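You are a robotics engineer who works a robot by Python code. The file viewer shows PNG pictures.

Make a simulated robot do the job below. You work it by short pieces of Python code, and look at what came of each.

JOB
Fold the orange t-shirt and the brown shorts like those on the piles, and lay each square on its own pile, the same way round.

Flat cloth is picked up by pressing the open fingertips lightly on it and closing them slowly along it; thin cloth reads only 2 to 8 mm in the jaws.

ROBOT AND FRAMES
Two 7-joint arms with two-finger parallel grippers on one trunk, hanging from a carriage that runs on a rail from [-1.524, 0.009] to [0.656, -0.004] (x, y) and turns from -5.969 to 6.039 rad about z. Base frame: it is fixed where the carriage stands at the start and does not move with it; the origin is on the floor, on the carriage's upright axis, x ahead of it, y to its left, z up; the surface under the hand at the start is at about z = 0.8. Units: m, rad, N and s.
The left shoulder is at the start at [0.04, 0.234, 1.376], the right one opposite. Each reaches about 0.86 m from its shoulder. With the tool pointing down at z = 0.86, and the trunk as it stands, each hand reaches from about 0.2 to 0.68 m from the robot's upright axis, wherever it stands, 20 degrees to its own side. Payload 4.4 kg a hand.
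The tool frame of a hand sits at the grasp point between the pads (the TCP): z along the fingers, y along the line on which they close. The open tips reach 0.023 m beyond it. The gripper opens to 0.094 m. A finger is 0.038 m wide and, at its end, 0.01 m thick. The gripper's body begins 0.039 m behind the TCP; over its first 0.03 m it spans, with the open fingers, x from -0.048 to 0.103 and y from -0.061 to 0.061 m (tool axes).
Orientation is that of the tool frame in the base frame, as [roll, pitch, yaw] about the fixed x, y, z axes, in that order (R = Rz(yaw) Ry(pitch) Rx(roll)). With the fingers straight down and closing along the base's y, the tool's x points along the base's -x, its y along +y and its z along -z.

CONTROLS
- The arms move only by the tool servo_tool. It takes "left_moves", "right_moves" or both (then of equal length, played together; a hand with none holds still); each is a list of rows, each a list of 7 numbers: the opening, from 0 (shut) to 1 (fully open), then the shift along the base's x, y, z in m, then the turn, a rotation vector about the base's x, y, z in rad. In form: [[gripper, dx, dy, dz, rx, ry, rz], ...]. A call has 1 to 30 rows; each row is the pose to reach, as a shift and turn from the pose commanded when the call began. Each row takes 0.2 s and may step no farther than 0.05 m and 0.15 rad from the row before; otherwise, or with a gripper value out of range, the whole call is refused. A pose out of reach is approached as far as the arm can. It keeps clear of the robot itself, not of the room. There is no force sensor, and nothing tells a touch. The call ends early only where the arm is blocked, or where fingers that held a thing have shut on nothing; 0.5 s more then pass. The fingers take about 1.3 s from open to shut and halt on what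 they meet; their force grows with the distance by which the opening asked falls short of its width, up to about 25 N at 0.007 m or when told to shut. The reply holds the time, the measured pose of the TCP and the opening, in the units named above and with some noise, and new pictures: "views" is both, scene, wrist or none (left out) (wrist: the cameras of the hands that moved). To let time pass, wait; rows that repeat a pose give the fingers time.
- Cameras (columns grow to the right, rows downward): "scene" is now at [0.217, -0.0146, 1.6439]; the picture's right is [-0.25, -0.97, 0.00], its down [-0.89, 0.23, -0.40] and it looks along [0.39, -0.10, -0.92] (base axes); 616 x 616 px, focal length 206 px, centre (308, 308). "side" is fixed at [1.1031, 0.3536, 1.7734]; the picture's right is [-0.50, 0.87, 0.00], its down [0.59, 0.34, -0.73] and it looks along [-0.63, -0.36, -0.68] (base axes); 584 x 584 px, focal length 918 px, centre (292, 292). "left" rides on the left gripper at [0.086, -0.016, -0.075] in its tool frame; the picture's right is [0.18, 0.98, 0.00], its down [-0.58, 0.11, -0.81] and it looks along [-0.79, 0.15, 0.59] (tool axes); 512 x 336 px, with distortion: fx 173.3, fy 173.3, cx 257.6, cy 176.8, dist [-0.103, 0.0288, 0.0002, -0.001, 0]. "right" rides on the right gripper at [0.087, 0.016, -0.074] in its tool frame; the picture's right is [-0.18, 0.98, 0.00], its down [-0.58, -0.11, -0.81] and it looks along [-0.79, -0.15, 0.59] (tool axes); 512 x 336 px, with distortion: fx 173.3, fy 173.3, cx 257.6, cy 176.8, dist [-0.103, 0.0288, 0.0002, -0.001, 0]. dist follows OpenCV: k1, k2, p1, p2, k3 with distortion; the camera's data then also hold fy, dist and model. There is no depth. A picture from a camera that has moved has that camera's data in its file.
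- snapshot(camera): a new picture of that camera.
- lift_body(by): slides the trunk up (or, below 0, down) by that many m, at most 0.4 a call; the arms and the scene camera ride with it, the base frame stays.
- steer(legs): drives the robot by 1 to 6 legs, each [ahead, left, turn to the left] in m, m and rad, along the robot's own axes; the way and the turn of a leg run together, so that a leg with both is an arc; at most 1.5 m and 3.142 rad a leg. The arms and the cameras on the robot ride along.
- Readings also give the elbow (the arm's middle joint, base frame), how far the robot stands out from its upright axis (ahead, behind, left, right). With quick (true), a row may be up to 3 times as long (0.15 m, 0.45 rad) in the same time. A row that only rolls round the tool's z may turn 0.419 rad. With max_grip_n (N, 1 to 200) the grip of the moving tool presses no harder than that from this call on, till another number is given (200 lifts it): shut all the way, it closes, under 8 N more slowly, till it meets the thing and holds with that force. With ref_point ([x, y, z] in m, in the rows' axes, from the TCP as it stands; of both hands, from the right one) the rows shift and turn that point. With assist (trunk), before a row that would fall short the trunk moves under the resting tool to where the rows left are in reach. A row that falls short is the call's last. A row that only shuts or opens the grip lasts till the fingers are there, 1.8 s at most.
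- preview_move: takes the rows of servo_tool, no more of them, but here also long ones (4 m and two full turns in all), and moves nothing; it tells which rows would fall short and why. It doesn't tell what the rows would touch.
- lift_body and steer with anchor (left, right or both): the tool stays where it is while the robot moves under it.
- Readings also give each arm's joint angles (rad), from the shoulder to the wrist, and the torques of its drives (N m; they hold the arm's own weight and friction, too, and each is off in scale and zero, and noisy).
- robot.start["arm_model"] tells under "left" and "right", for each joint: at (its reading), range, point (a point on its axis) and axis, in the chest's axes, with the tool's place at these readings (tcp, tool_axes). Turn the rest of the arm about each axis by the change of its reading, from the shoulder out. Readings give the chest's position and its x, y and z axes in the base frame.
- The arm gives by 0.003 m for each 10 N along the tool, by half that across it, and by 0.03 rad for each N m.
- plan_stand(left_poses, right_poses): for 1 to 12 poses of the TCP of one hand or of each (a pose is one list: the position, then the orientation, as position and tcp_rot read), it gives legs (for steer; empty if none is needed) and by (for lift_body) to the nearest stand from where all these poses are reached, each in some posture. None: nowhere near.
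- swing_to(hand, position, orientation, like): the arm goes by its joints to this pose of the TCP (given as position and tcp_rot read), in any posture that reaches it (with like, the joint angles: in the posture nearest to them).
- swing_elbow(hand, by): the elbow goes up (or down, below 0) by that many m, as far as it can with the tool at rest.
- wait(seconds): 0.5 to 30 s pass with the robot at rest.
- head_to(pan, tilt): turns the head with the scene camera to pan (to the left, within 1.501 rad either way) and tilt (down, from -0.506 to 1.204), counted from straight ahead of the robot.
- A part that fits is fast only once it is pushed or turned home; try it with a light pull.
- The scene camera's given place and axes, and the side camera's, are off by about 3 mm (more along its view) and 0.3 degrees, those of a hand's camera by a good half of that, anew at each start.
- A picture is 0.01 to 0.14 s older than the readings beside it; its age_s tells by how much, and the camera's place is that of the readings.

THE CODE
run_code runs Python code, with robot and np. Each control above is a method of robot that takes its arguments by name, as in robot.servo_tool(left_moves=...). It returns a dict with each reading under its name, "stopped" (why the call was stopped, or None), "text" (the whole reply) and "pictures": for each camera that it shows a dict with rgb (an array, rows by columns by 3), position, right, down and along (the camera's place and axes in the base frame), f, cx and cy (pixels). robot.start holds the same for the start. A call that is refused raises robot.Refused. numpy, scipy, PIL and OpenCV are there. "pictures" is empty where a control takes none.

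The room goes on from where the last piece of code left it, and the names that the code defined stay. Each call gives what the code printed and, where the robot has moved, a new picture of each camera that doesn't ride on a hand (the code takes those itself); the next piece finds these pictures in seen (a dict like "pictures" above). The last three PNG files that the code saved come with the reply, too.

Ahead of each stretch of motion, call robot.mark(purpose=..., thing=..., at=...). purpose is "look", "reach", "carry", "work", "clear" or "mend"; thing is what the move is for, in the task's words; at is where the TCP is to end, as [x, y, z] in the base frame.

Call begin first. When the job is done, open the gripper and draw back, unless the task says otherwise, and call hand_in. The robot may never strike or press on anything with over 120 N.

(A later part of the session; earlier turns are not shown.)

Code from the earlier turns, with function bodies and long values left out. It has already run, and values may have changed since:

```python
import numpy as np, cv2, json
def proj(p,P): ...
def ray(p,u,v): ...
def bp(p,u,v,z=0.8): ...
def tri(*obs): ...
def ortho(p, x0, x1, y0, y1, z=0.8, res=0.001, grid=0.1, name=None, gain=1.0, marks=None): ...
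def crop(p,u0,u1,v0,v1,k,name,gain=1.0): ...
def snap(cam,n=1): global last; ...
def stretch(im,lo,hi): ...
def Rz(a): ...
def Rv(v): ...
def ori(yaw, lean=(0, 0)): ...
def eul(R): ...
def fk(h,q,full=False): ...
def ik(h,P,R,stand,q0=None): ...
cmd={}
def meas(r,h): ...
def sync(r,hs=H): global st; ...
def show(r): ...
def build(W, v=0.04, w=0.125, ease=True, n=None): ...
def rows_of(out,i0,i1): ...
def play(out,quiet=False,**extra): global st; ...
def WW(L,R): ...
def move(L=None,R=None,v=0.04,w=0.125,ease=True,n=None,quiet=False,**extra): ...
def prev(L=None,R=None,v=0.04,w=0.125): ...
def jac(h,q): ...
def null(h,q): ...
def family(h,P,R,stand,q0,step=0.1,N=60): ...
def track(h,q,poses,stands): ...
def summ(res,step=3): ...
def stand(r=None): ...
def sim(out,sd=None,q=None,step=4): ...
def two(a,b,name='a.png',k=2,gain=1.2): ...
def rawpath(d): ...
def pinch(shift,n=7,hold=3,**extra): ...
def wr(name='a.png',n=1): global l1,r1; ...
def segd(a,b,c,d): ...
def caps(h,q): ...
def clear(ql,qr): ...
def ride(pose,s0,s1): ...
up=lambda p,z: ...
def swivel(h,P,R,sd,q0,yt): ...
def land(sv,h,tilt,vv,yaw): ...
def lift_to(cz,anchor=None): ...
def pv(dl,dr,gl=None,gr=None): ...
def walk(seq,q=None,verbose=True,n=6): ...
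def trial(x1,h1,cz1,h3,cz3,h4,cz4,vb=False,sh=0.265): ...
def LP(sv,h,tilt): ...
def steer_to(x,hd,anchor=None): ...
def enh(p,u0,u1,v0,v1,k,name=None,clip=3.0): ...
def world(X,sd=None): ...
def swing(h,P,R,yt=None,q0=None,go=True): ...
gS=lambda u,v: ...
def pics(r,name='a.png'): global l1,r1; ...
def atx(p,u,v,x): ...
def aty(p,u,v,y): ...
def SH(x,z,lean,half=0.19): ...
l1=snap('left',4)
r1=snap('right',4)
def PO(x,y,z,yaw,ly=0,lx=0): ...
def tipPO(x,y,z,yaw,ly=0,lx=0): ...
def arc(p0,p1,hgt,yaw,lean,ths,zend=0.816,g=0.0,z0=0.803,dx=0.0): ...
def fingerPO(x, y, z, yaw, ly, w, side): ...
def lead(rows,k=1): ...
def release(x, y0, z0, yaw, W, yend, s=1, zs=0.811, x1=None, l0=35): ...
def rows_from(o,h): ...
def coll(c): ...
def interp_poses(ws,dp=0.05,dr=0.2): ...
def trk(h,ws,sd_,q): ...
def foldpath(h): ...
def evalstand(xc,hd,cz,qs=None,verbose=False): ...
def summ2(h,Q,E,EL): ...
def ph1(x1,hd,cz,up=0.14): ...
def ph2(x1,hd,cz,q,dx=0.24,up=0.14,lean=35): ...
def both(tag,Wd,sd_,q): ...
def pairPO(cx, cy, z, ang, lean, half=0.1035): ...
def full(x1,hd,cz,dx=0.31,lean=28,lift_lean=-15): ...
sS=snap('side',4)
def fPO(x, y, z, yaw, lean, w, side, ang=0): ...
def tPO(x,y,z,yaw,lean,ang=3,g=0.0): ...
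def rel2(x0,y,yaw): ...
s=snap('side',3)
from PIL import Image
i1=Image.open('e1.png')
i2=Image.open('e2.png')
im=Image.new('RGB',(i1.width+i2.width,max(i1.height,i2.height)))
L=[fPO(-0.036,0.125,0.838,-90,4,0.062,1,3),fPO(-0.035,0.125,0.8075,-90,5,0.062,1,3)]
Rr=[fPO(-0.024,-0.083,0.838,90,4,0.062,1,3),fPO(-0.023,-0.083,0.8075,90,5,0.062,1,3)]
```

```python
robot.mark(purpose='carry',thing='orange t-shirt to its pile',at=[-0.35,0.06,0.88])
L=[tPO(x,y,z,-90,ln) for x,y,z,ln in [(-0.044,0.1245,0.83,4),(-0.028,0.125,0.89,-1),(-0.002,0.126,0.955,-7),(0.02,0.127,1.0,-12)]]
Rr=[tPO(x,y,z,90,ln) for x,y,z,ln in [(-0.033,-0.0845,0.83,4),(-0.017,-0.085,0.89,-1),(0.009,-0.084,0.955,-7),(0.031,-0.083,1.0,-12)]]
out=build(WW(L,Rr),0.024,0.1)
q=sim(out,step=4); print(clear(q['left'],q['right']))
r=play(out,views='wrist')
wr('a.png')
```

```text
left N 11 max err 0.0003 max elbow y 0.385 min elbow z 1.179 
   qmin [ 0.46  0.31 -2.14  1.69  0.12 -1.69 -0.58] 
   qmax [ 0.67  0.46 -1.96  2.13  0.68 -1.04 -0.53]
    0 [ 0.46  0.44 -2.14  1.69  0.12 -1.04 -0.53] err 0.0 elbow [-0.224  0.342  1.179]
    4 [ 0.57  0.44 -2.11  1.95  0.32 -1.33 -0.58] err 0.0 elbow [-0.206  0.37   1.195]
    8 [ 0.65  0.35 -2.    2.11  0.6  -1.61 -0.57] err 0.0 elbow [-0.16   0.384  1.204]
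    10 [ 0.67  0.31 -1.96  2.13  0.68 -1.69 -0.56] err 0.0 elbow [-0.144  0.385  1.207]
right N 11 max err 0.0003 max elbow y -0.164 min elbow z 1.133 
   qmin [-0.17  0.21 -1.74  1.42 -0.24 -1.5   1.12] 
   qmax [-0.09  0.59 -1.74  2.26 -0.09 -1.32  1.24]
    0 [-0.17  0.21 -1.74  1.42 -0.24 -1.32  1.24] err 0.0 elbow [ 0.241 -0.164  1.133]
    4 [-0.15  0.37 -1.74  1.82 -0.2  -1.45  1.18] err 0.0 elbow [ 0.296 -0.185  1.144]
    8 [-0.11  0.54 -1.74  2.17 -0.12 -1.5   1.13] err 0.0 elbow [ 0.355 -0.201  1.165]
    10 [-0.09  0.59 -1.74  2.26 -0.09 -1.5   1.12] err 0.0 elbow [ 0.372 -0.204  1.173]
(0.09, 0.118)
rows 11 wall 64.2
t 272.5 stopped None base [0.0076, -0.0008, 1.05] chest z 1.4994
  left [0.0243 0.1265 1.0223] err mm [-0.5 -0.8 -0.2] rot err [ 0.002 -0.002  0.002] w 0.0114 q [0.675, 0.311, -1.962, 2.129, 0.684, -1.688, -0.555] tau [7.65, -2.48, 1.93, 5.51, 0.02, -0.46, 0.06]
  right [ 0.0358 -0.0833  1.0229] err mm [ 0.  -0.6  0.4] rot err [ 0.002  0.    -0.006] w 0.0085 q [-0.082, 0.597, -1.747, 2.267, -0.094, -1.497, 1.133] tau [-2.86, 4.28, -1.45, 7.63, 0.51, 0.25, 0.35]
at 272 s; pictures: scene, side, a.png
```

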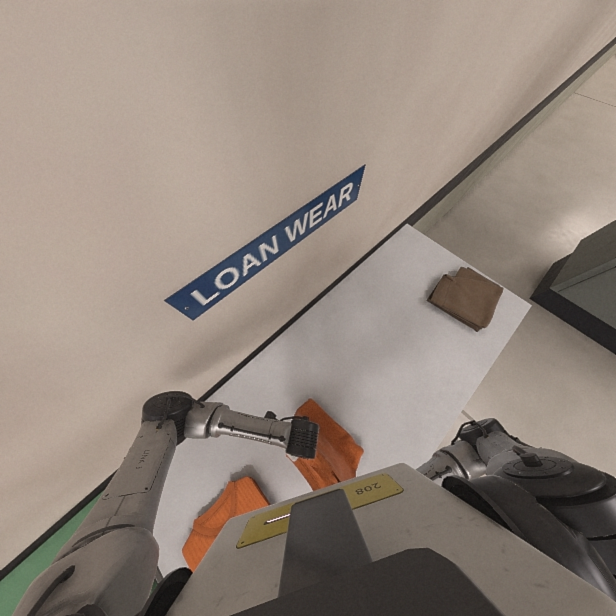

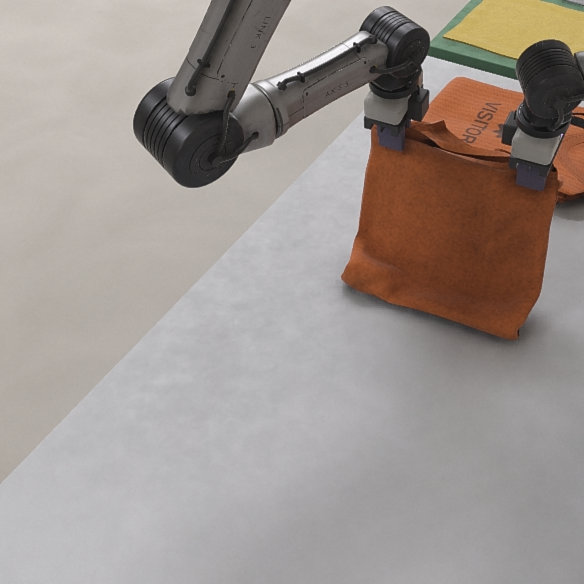

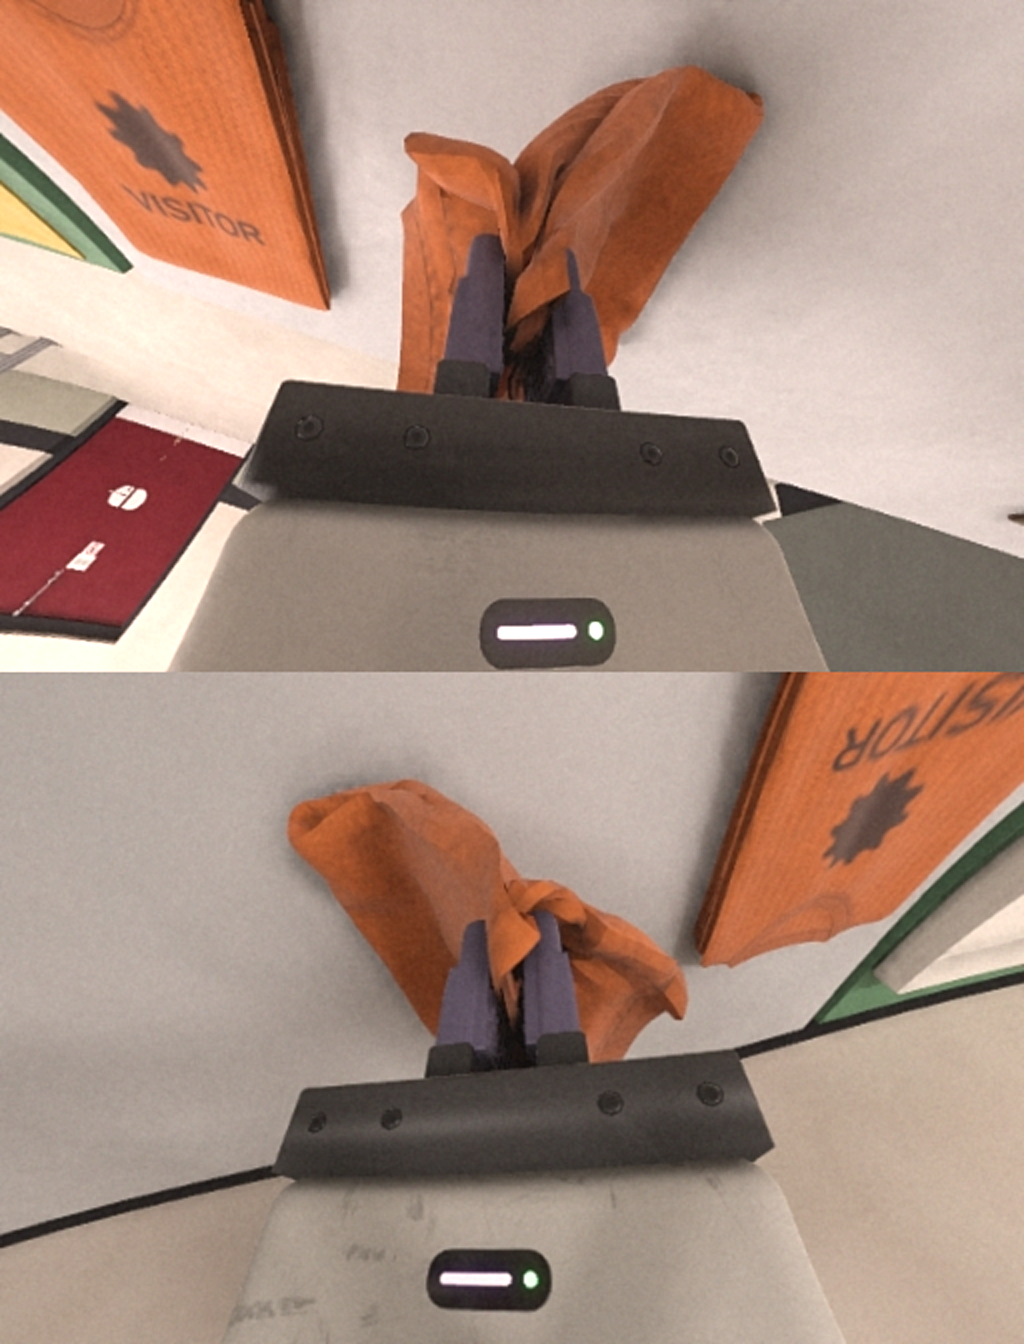

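```python
lift_to(1.628)
print(stand())
s=snap('side',1)
steer_to(-0.35,90)
print(stand(),cmd['left'][0],cmd['right'][0])
wr('a.png')
Image.fromarray(s['rgb'].astype('uint8')).save('b.png')
```

```text
t 275.1 stopped None base [0.0076, -0.0008, 1.05] chest z 1.628
  left [0.0242 0.1266 1.1505] err mm [0. 0. 0.] rot err [0. 0. 0.] w 0.0114 q [0.675, 0.311, -1.962, 2.128, 0.684, -1.686, -0.555] tau [8.07, -1.51, 2.02, 6.06, -0.07, -0.41, 0.04]
  right [ 0.0349 -0.0829  1.1509] err mm [0. 0. 0.] rot err [0. 0. 0.] w 0.0085 q [-0.079, 0.593, -1.752, 2.264, -0.093, -1.497, 1.136] tau [-3.24, 5.17, -1.61, 8.33, 0.54, 0.07, 0.27]
elbows [-0.144, 0.384, 1.335] [0.373, -0.201, 1.302]
(0.0076, 1.05, 1.628)
t 277.7 stopped None base [-0.3447, 0.0003, 1.57] chest z 1.628
  left [-0.397   0.121   1.1508] err mm [0. 0. 0.] rot err [0. 0. 0.] w 0.0112 q [0.675, 0.311, -1.962, 2.128, 0.686, -1.688, -0.559] tau [8.31, -1.54, 2.42, 5.66, -0.12, -0.31, 0.12]
  right [-0.2829 -0.0555  1.1508] err mm [0. 0. 0.] rot err [0. 0. 0.] w 0.0084 q [-0.077, 0.595, -1.751, 2.265, -0.091, -1.496, 1.134] tau [-2.59, 4.29, -1.88, 7.73, 0.61, 0.06, 0.23]
elbows [-0.671, 0.262, 1.336] [0.069, 0.01, 1.302]
(-0.3447, 1.57, 1.628) [-0.397   0.121   1.1508] [-0.2829 -0.0555  1.1508]
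at 278 s; pictures: scene, side, a.png, b.png
```

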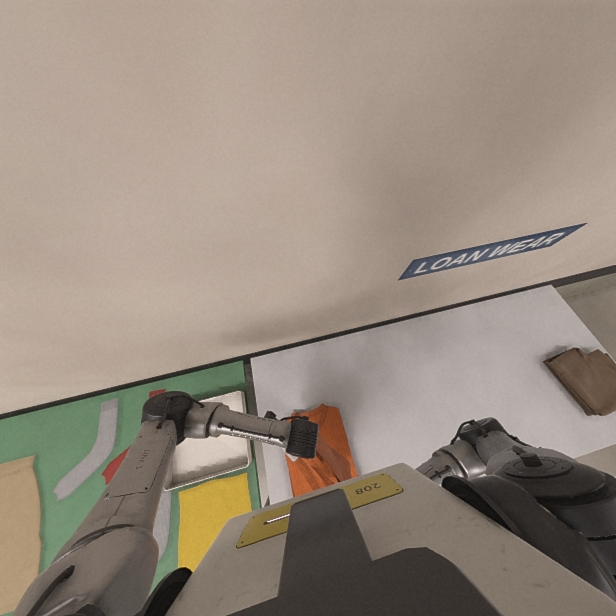

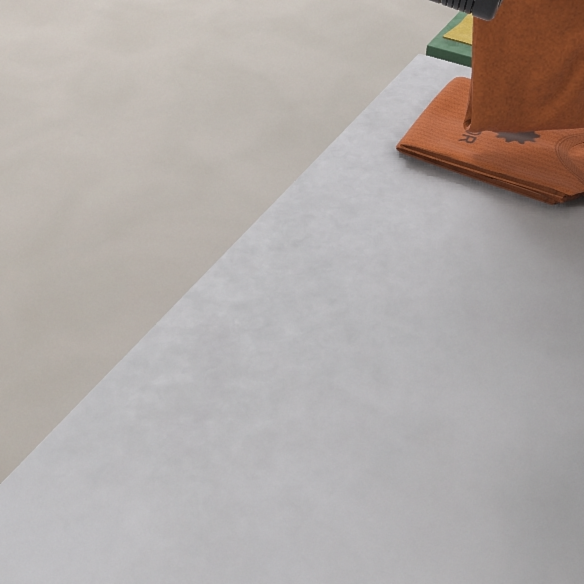

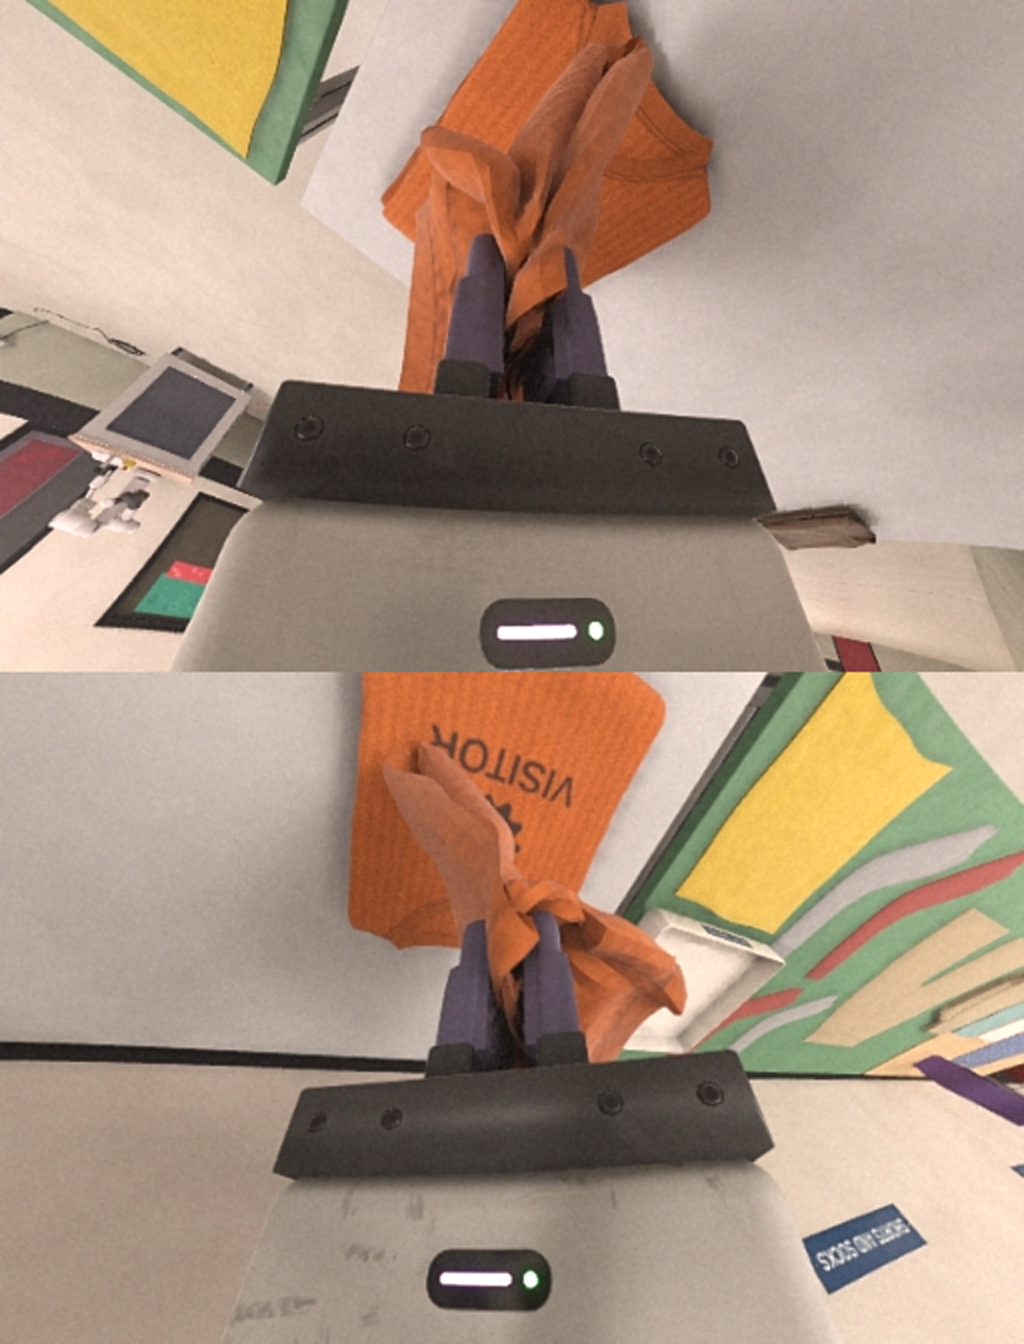

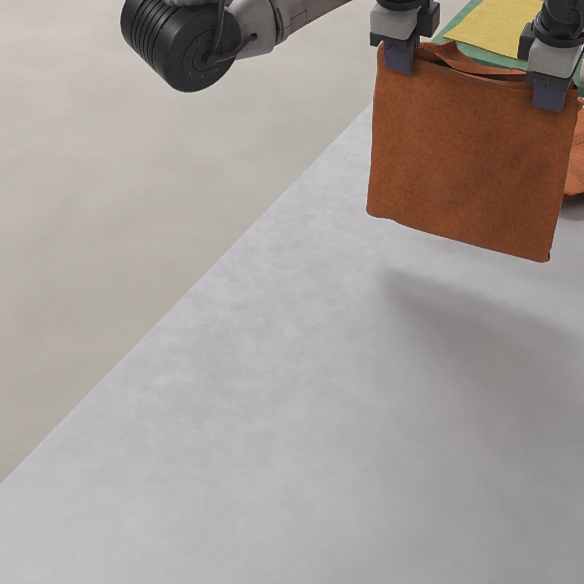

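```python
print(atx(s,367,211,0.031),atx(s,549,261,0.02),atx(s,460,240,0.025))
print(atx(s,378,55,0.031),atx(s,578,100,0.02))
wr('a.png',3)
ortho(r1,-0.55,-0.15,-0.25,0.25,0.83,0.0006,0.05,'b.png')
ortho(l1,-0.55,-0.15,-0.25,0.25,0.83,0.0006,0.05,'c.png')
ortho(sS,-0.55,-0.15,-0.25,0.25,0.83,0.0006,0.05,'d.png')
```

```text
[ 0.031      -0.12485799  0.85682292] [0.02       0.17143926 0.87111592] [0.025      0.03313604 0.85768283]
[ 0.031      -0.12493179  1.13420495] [0.02       0.15668062 1.1416618 ]
at 282 s; pictures: b.png, c.png, d.png
```

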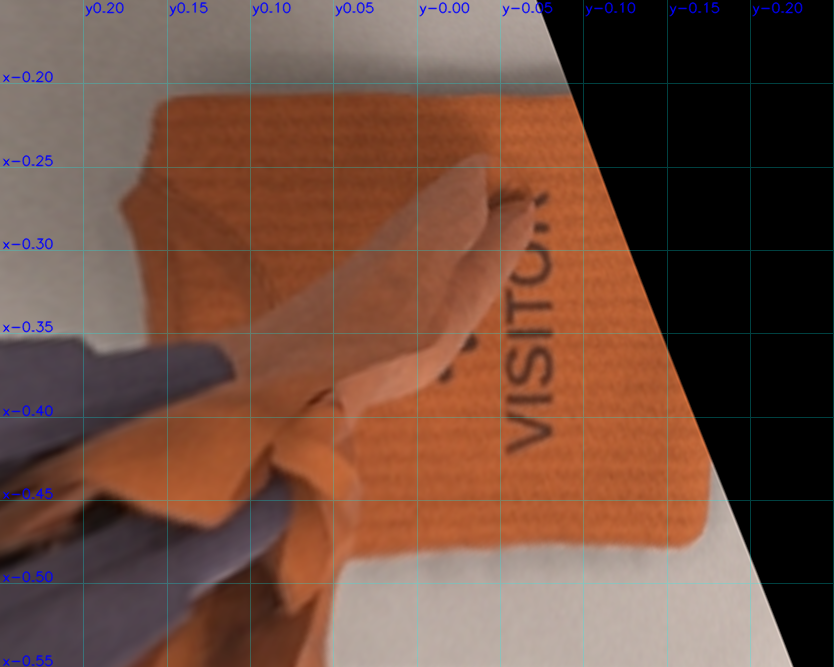

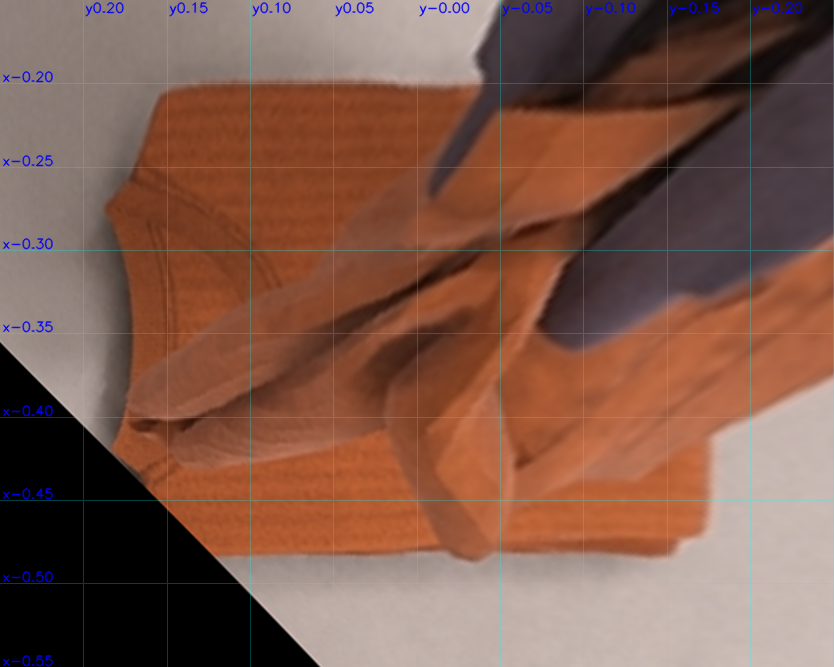

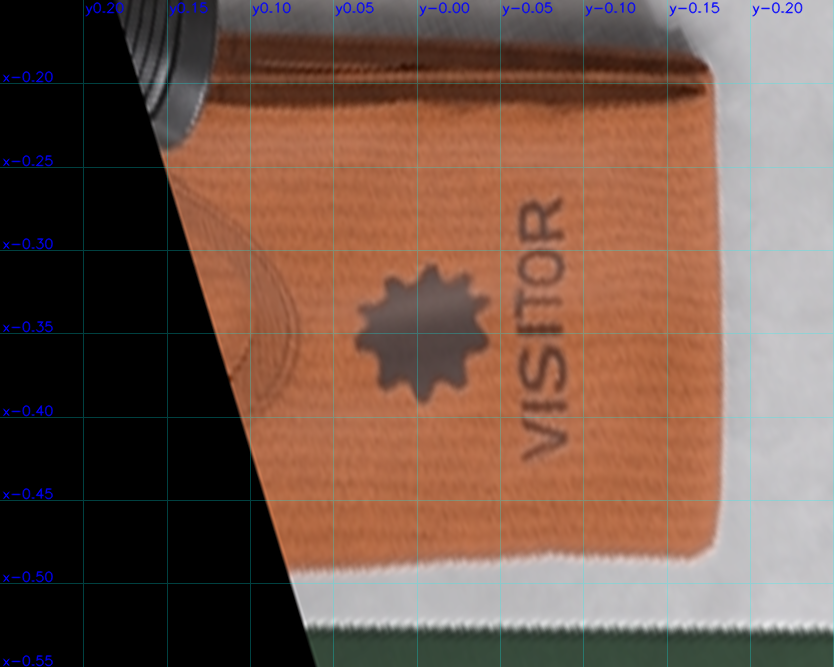

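```python
def pairW(lst,half=0.105,g=0.0):
    L=[];R_=[]
    for cx,cy,z,ang,ln in lst:
        o=pairPO(cx,cy,z,ang,ln,half); L.append(o['left']+(g,)); R_.append(o['right']+(g,))
    return L,R_
L,Rr=pairW([(-0.345,-0.03,1.128,50,-14),(-0.346,-0.11,1.127,73,-17),(-0.347,-0.178,1.118,90,-20)])
out=build(WW(L,Rr),0.026,0.085)
q=sim(out,step=4); print(clear(q['left'],q['right']))
try:
    print(prev(L,Rr))
except Exception as e: print(e)
```

```text
left N 14 max err 0.0003 max elbow y 0.253 min elbow z 1.289 
   qmin [-0.01  0.33 -2.06  2.15  0.06 -1.72 -0.52] 
   qmax [ 0.66  0.55 -1.96  2.25  0.67 -1.52  0.41]
    0 [ 0.66  0.33 -1.96  2.15  0.67 -1.69 -0.52] err 0.0 elbow [-0.674  0.253  1.334]
    4 [ 0.46  0.41 -1.99  2.23  0.51 -1.72 -0.19] err 0.0 elbow [-0.702  0.187  1.305]
    8 [ 0.23  0.49 -2.03  2.25  0.3  -1.68  0.12] err 0.0 elbow [-0.73   0.105  1.29 ]
    12 [ 0.01  0.54 -2.05  2.16  0.08 -1.54  0.38] err 0.0 elbow [-0.748  0.028  1.293]
    13 [-0.01  0.55 -2.06  2.15  0.06 -1.52  0.41] err 0.0 elbow [-0.75   0.021  1.294]
right N 14 max err 0.0003 max elbow y 0.04 min elbow z 1.286 
   qmin [-0.07  0.5  -2.13  2.14 -0.08 -1.52  0.48] 
   qmax [ 0.05  0.61 -1.76  2.26  0.09 -1.47  1.11]
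    0 [-0.07  0.59 -1.76  2.26 -0.08 -1.5   1.11] err 0.0 elbow [0.072 0.01  1.301]
    4 [-0.02  0.61 -1.9   2.25 -0.06 -1.48  0.9 ] err 0.0 elbow [0.081 0.022 1.305]
    8 [ 0.03  0.59 -2.03  2.23  0.   -1.49  0.68] err 0.0 elbow [0.074 0.035 1.301]
    12 [ 0.05  0.51 -2.12  2.15  0.09 -1.52  0.5 ] err 0.0 elbow [0.049 0.04  1.288]
    13 [ 0.05  0.5  -2.13  2.14  0.09 -1.52  0.48] err 0.0 elbow [0.046 0.04  1.286]
(0.09, 0.138)
N 10 every row is in reach
None
at 283 s; pictures: scene, side
```

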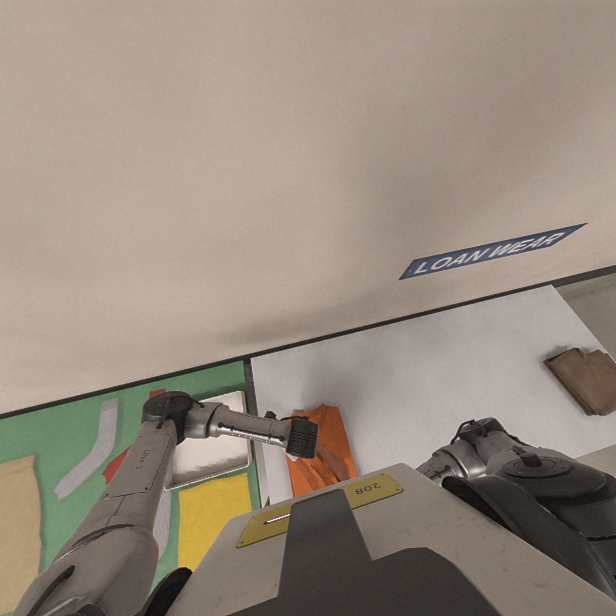

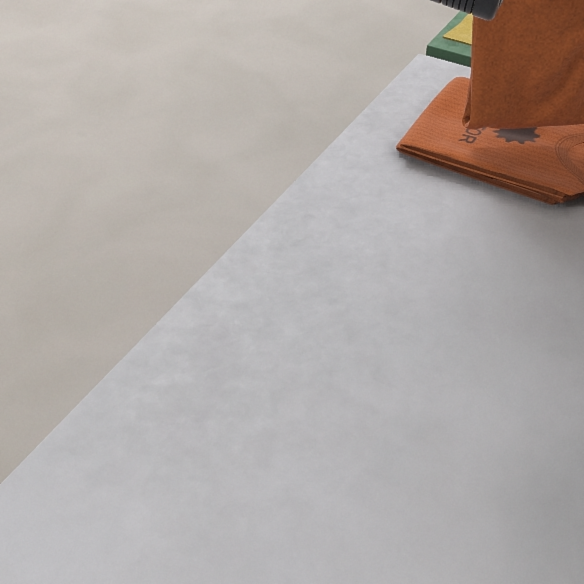

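```python
r=play(out,views='wrist')
l1=r['pictures']['left']; r1=r['pictures']['right']
pics(r,'a.png')
s=snap('side',1)
enh(s,340,584,0,220,5,'b.png',2.0)
```

```text
rows 14 wall 100.1
t 286.6 stopped None base [-0.3529, 0.0031, 1.569] chest z 1.6282
  left [-0.452  -0.1702  1.1397] err mm [-0.  -0.1  0.1] rot err [ 0.    -0.002  0.   ] w 0.0107 q [-0.024, 0.532, -2.047, 2.138, 0.061, -1.525, 0.405] tau [-5.0, 2.37, -3.2, 6.79, 0.3, -0.08, 0.16]
  right [-0.2418 -0.17    1.1405] err mm [0.2 0.1 0.9] rot err [ 0.     0.002 -0.   ] w 0.0083 q [0.049, 0.515, -2.138, 2.149, 0.082, -1.511, 0.483] tau [-4.22, 5.07, -2.04, 8.2, 0.63, -0.05, 0.23]
at 287 s; pictures: scene, side, a.png, b.png
```

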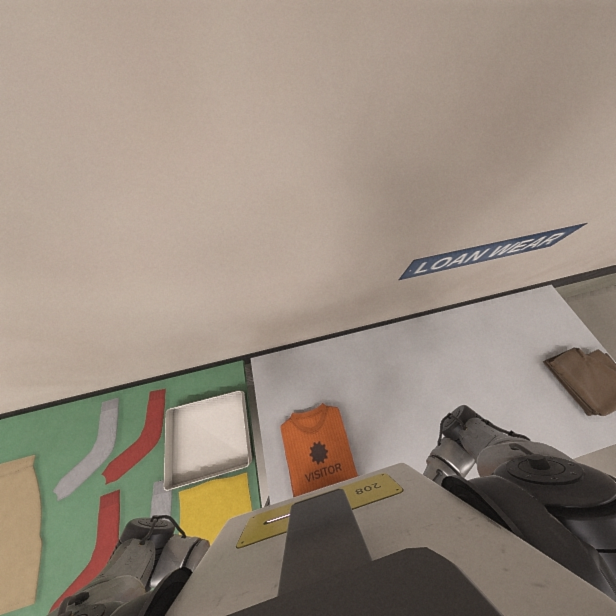

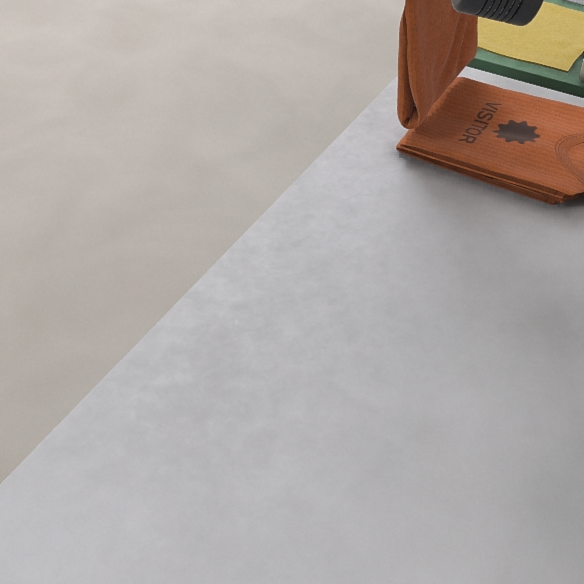

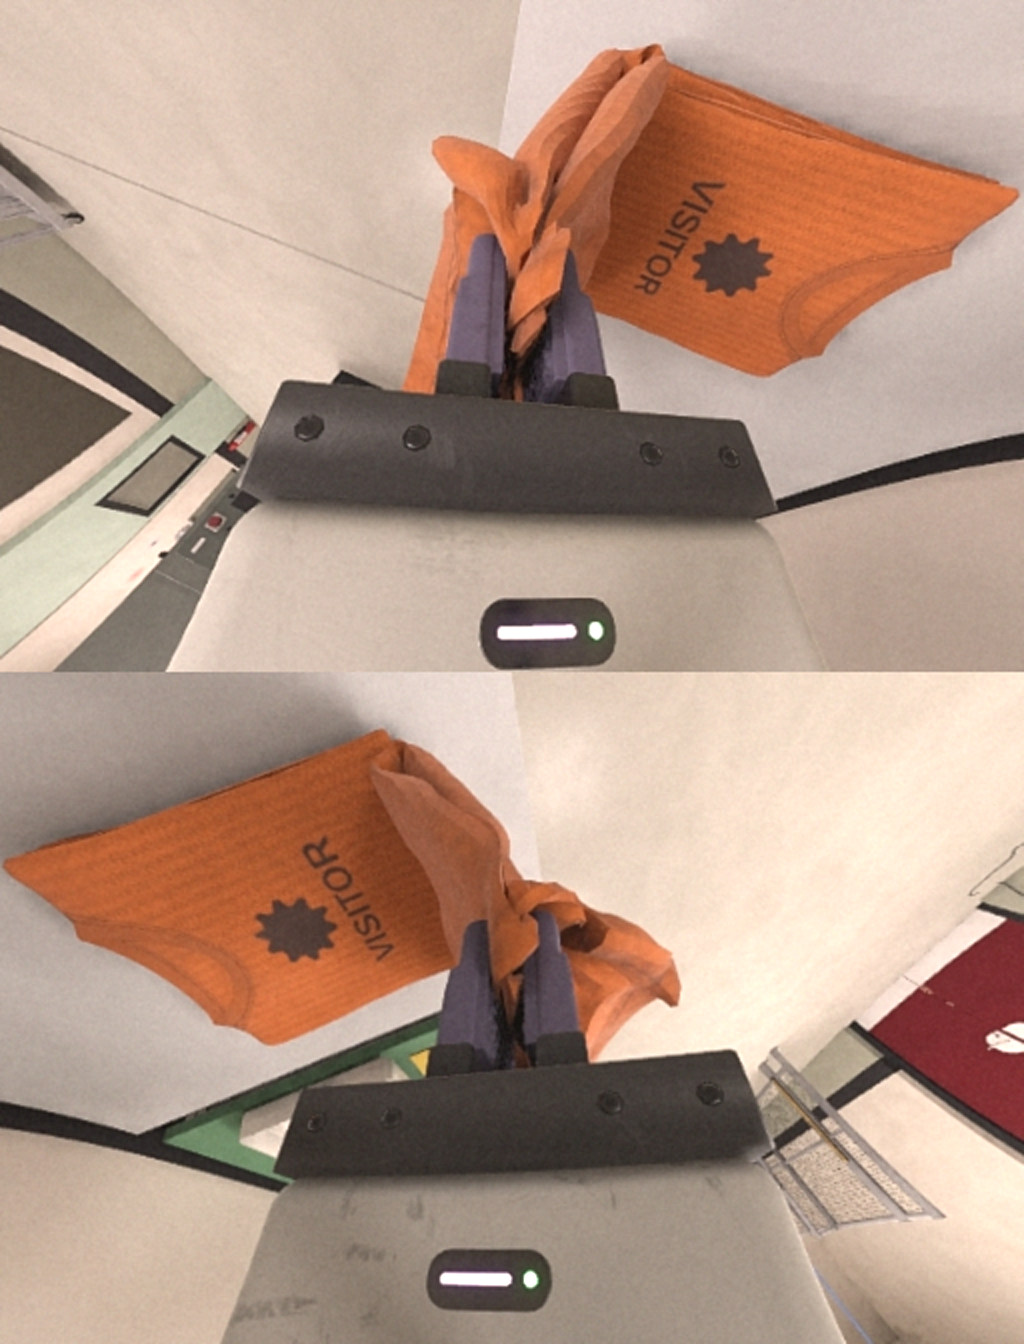

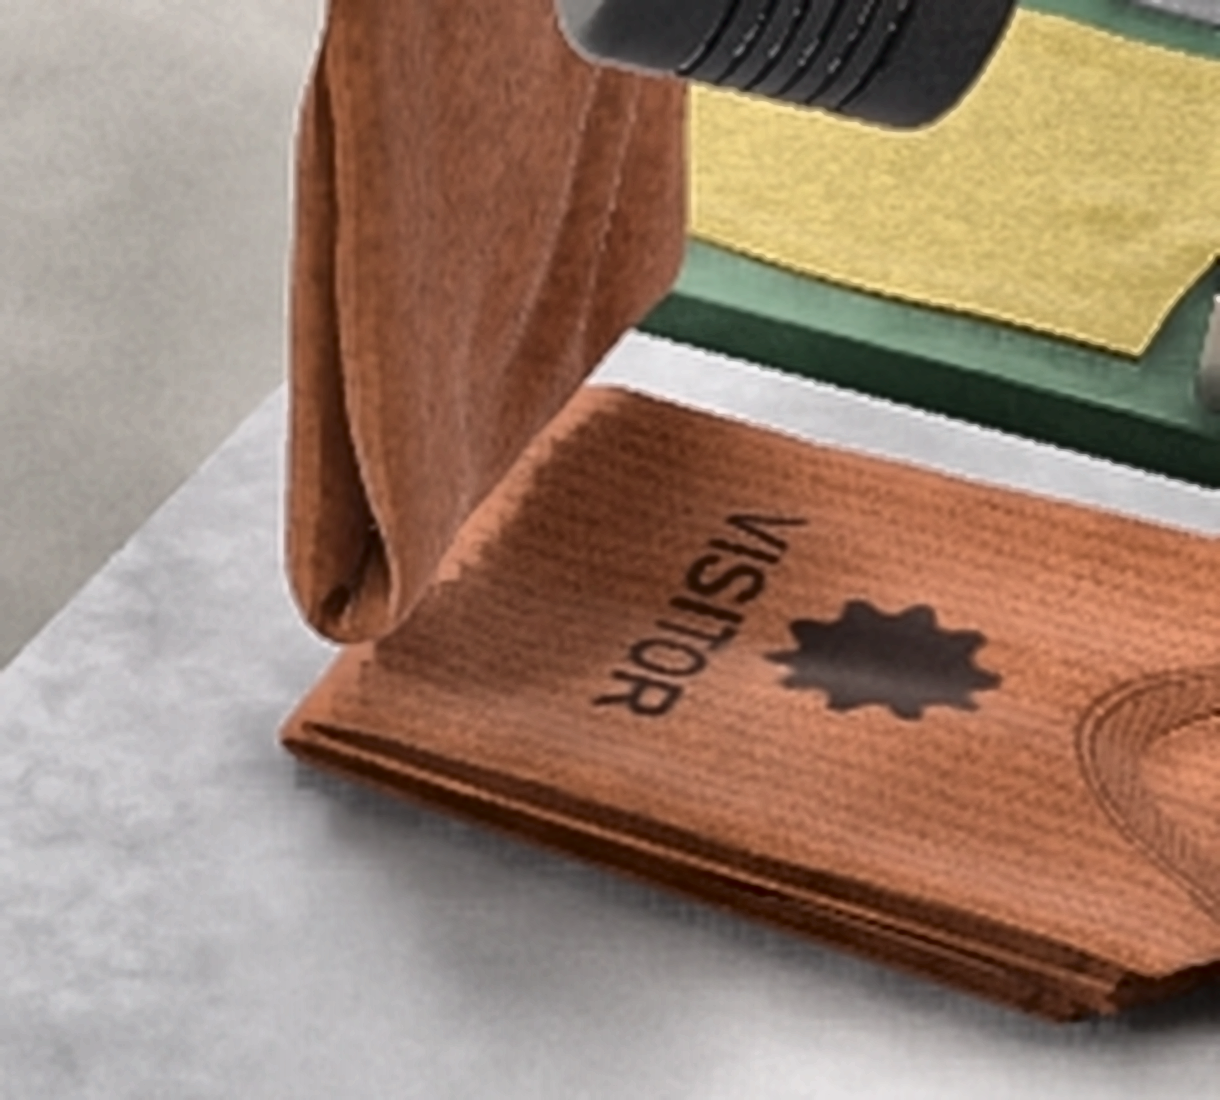

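```python
print(tri((s,409,126),(r1,196,38)))
print(tri((s,472,58),(l1,319,26)))
print(tri((s,397,148),(r1,191,30)))
for x in (-0.2,-0.21): print(atx(s,409,128,x),atx(s,397,114,x),atx(s,419,118,x))
ortho(r['pictures']['right'],-0.55,-0.15,-0.25,0.25,0.83,0.0006,0.05,'b.png')
ortho(r['pictures']['left'],-0.55,-0.15,-0.25,0.25,0.83,0.0006,0.05,'c.png')
```

```text
(array([-0.21388089, -0.16702796,  0.86646282]), [0.0027322105894170877, 0.002732210589417063])
(array([-0.49714841, -0.16720883,  0.86760062]), [0.009209378774530623, 0.009209378774530534])
(array([-0.20454061, -0.17292347,  0.82258151]), [0.005910343238549919, 0.00591034323854983])
[-0.2        -0.15825414  0.87282682] [-0.2        -0.18345996  0.89367029] [-0.2        -0.14160805  0.89873062]
[-0.21       -0.16218211  0.86591581] [-0.21       -0.18758136  0.88691924] [-0.21       -0.14540828  0.8920184 ]
at 287 s; pictures: b.png, c.png
```

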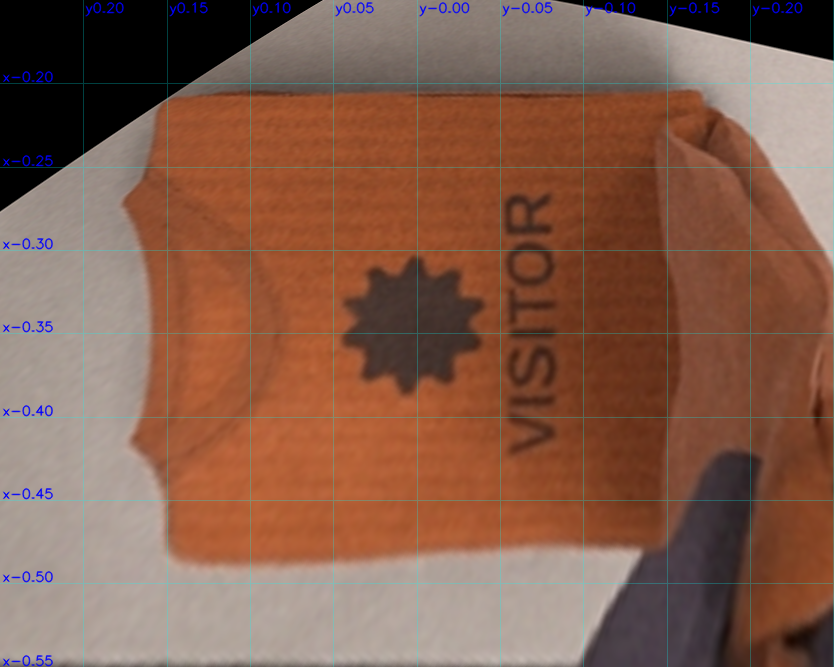

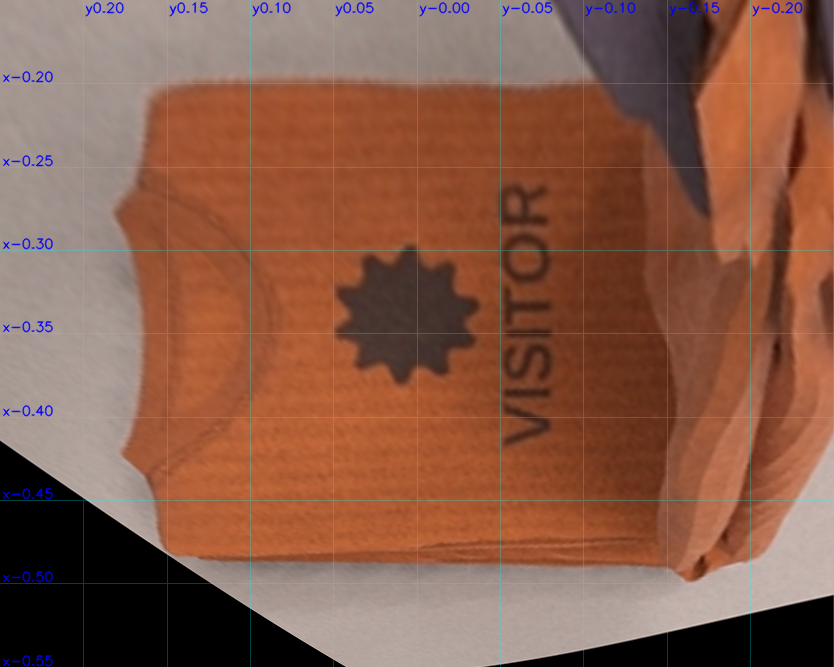

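```python
L,Rr=pairW([(-0.341,-0.186,1.094,90,-20),(-0.341,-0.172,1.072,90,-21),(-0.341,-0.13,1.045,90,-23),(-0.342,-0.052,0.99,90,-28),(-0.343,0.012,0.93,90,-33)])
out=build(WW(L,Rr),[0.011,0.014,0.02,0.024,0.024],0.085)
q=sim(out,step=5); print(clear(q['left'],q['right']))
r=play(out,views='both')
pics(r,'a.png')
s=snap('side',2)
enh(s,360,584,0,220,5,'b.png',2.0)
```

```text
left N 17 max err 0.0003 max elbow y 0.141 min elbow z 1.286 
   qmin [-0.03  0.4  -2.04  1.46  0.07 -1.52 -0.23] 
   qmax [ 0.31  0.52 -1.85  2.12  0.91 -1.03  0.41]
    0 [-0.03  0.52 -2.04  2.12  0.07 -1.52  0.41] err 0.0 elbow [-0.748  0.016  1.29 ]
    5 [ 0.02  0.5  -2.    1.98  0.17 -1.37  0.35] err 0.0 elbow [-0.742  0.035  1.286]
    10 [ 0.19  0.5  -1.91  1.83  0.51 -1.2   0.14] err 0.0 elbow [-0.739  0.097  1.289]
    15 [ 0.3   0.41 -1.85  1.49  0.88 -1.04 -0.2 ] err 0.0 elbow [-0.709  0.139  1.286]
    16 [ 0.31  0.4  -1.85  1.46  0.91 -1.03 -0.23] err 0.0 elbow [-0.705  0.141  1.286]
right N 17 max err 0.0003 max elbow y 0.165 min elbow z 1.29 
   qmin [ 0.05  0.41 -2.15  1.48  0.07 -1.49 -0.18] 
   qmax [ 0.4   0.53 -1.99  2.14  0.96 -0.94  0.48]
    0 [ 0.05  0.52 -2.14  2.14  0.08 -1.49  0.48] err 0.0 elbow [0.046 0.039 1.29 ]
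    5 [ 0.11  0.53 -2.11  2.01  0.18 -1.33  0.42] err 0.0 elbow [0.047 0.06  1.292]
    10 [ 0.29  0.52 -2.04  1.85  0.52 -1.13  0.21] err 0.0 elbow [0.043 0.122 1.299]
    15 [ 0.4   0.42 -1.99  1.51  0.93 -0.95 -0.15] err 0.0 elbow [0.01  0.164 1.297]
    16 [ 0.4   0.41 -1.99  1.48  0.96 -0.94 -0.18] err 0.0 elbow [0.006 0.165 1.297]
(0.09, 0.231)
rows 17 wall 92.1
t 290.9 stopped None base [-0.3529, 0.0031, 1.569] chest z 1.6281
  left [-0.4482  0.0252  0.9498] err mm [-0.2  0.7  0.5] rot err [ 0.003  0.004 -0.004] w 0.0104 q [0.312, 0.403, -1.857, 1.463, 0.904, -1.031, -0.222] tau [3.22, 1.46, -0.29, 5.06, 0.28, -0.37, 0.14]
  right [-0.2373  0.0255  0.9496] err mm [0.7 1.  0.3] rot err [ 0.005  0.005 -0.   ] w 0.0083 q [0.382, 0.417, -1.967, 1.48, 0.944, -0.953, -0.187] tau [5.14, 3.61, 1.97, 6.13, 0.61, -0.35, 0.26]
at 292 s; pictures: scene, side, a.png, b.png
```

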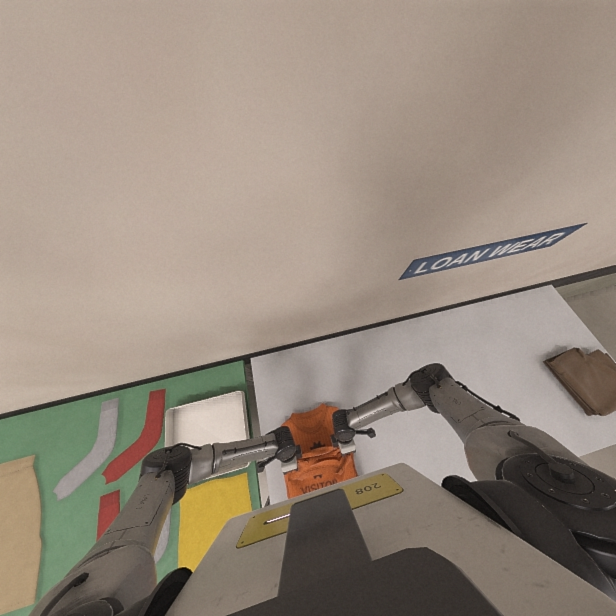

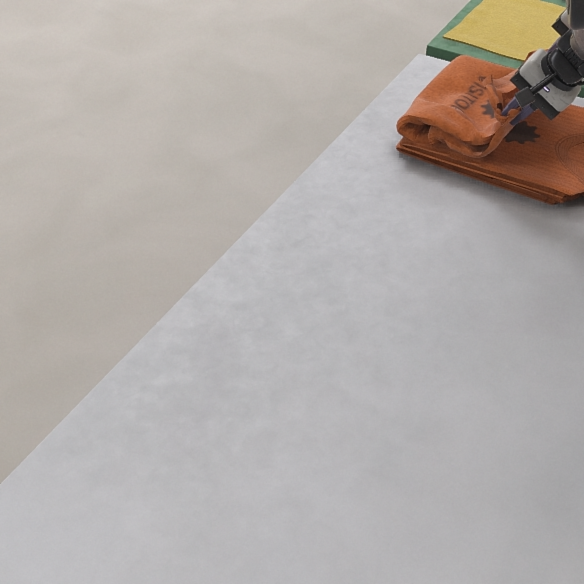

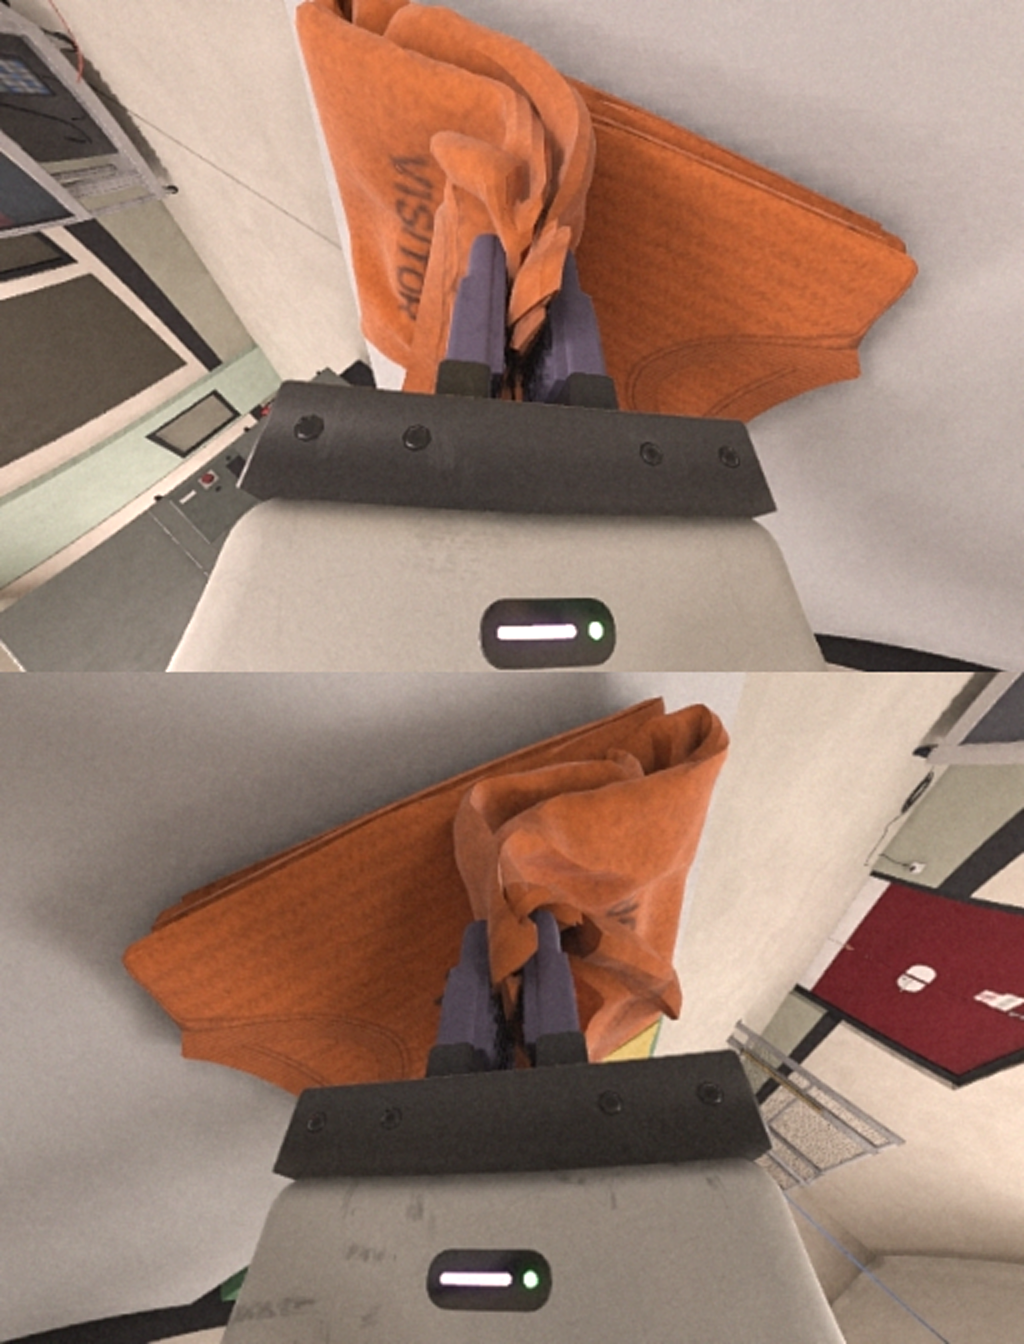

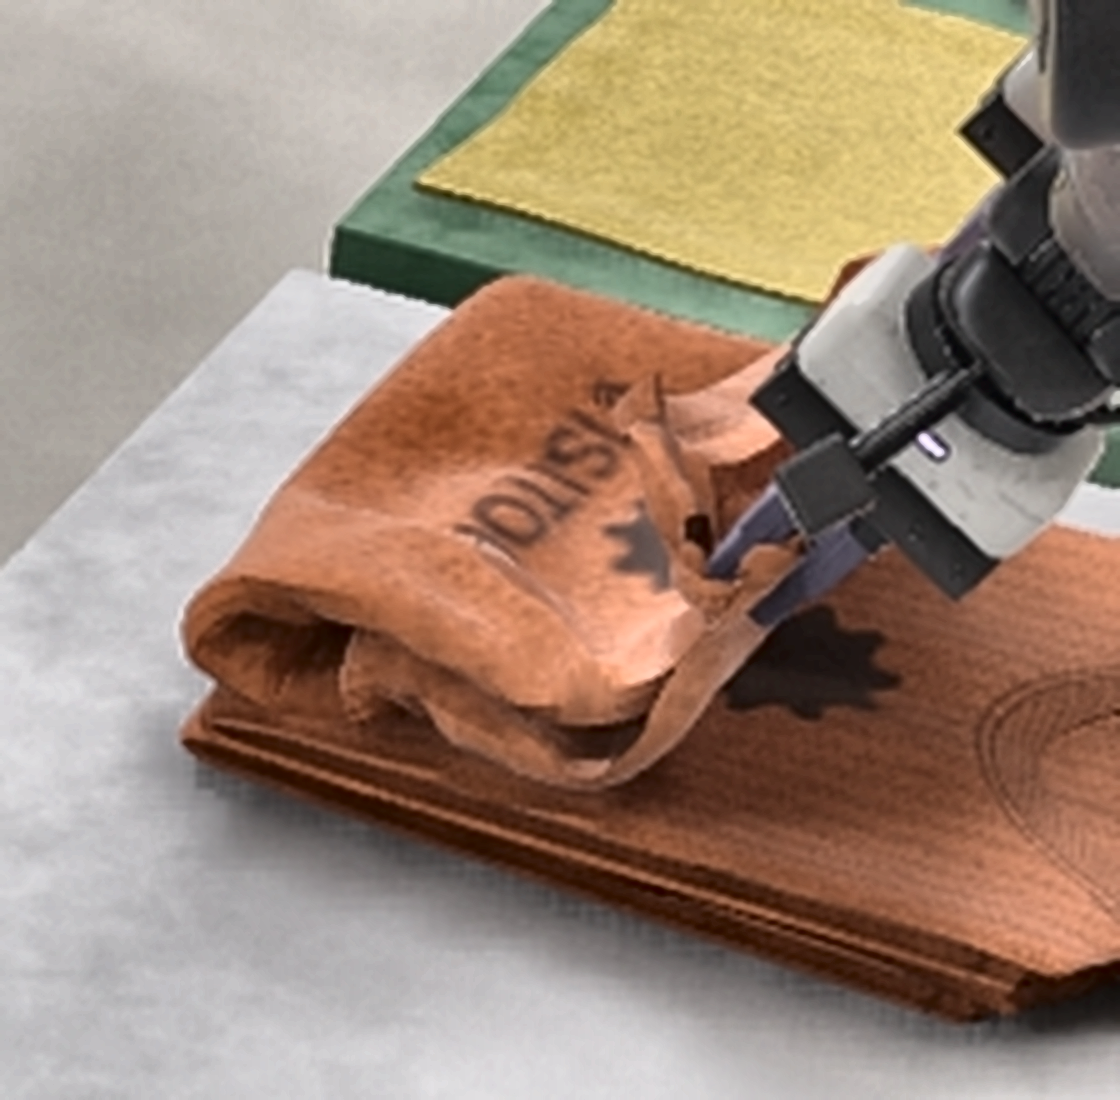

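```python
wr('a.png',2)
s=snap('side',3)
enh(s,385,520,80,190,9,'b.png',2.0)
enh(l1,135,310,0,130,6,'c.png',2.0)
enh(r1,215,380,0,130,6,'d.png',2.0)
print(tri((s,396.5,126),(r1,362,30)))
print(tri((s,429,137),(r1,313,42)))
print(tri((s,479,157),(r1,237,58)))
for u,v in [(396.5,126),(408,116),(412,143),(429,137),(433,126),(434,144),(479,157),(475,145)]: print(u,v,np.round(atx(s,u,v,-0.212),3))
```

```text
(array([-0.22430199, -0.19332093,  0.85674274]), [0.004022692124571708, 0.004022692124571626])
(array([-0.22290188, -0.12595031,  0.84827014]), [0.0029171968060076104, 0.002917196806007419])
(array([-0.205451  , -0.02370028,  0.85273166]), [0.00223069064212904, 0.0022306906421289976])
396.5 126 [-0.212 -0.187  0.861]
408 116 [-0.212 -0.167  0.888]
412 143 [-0.212 -0.154  0.836]
429 137 [-0.212 -0.123  0.859]
433 126 [-0.212 -0.119  0.883]
434 144 [-0.212 -0.113  0.847]
479 157 [-0.212 -0.028  0.849]
475 145 [-0.212 -0.038  0.87 ]
at 295 s; pictures: b.png, c.png, d.png
```

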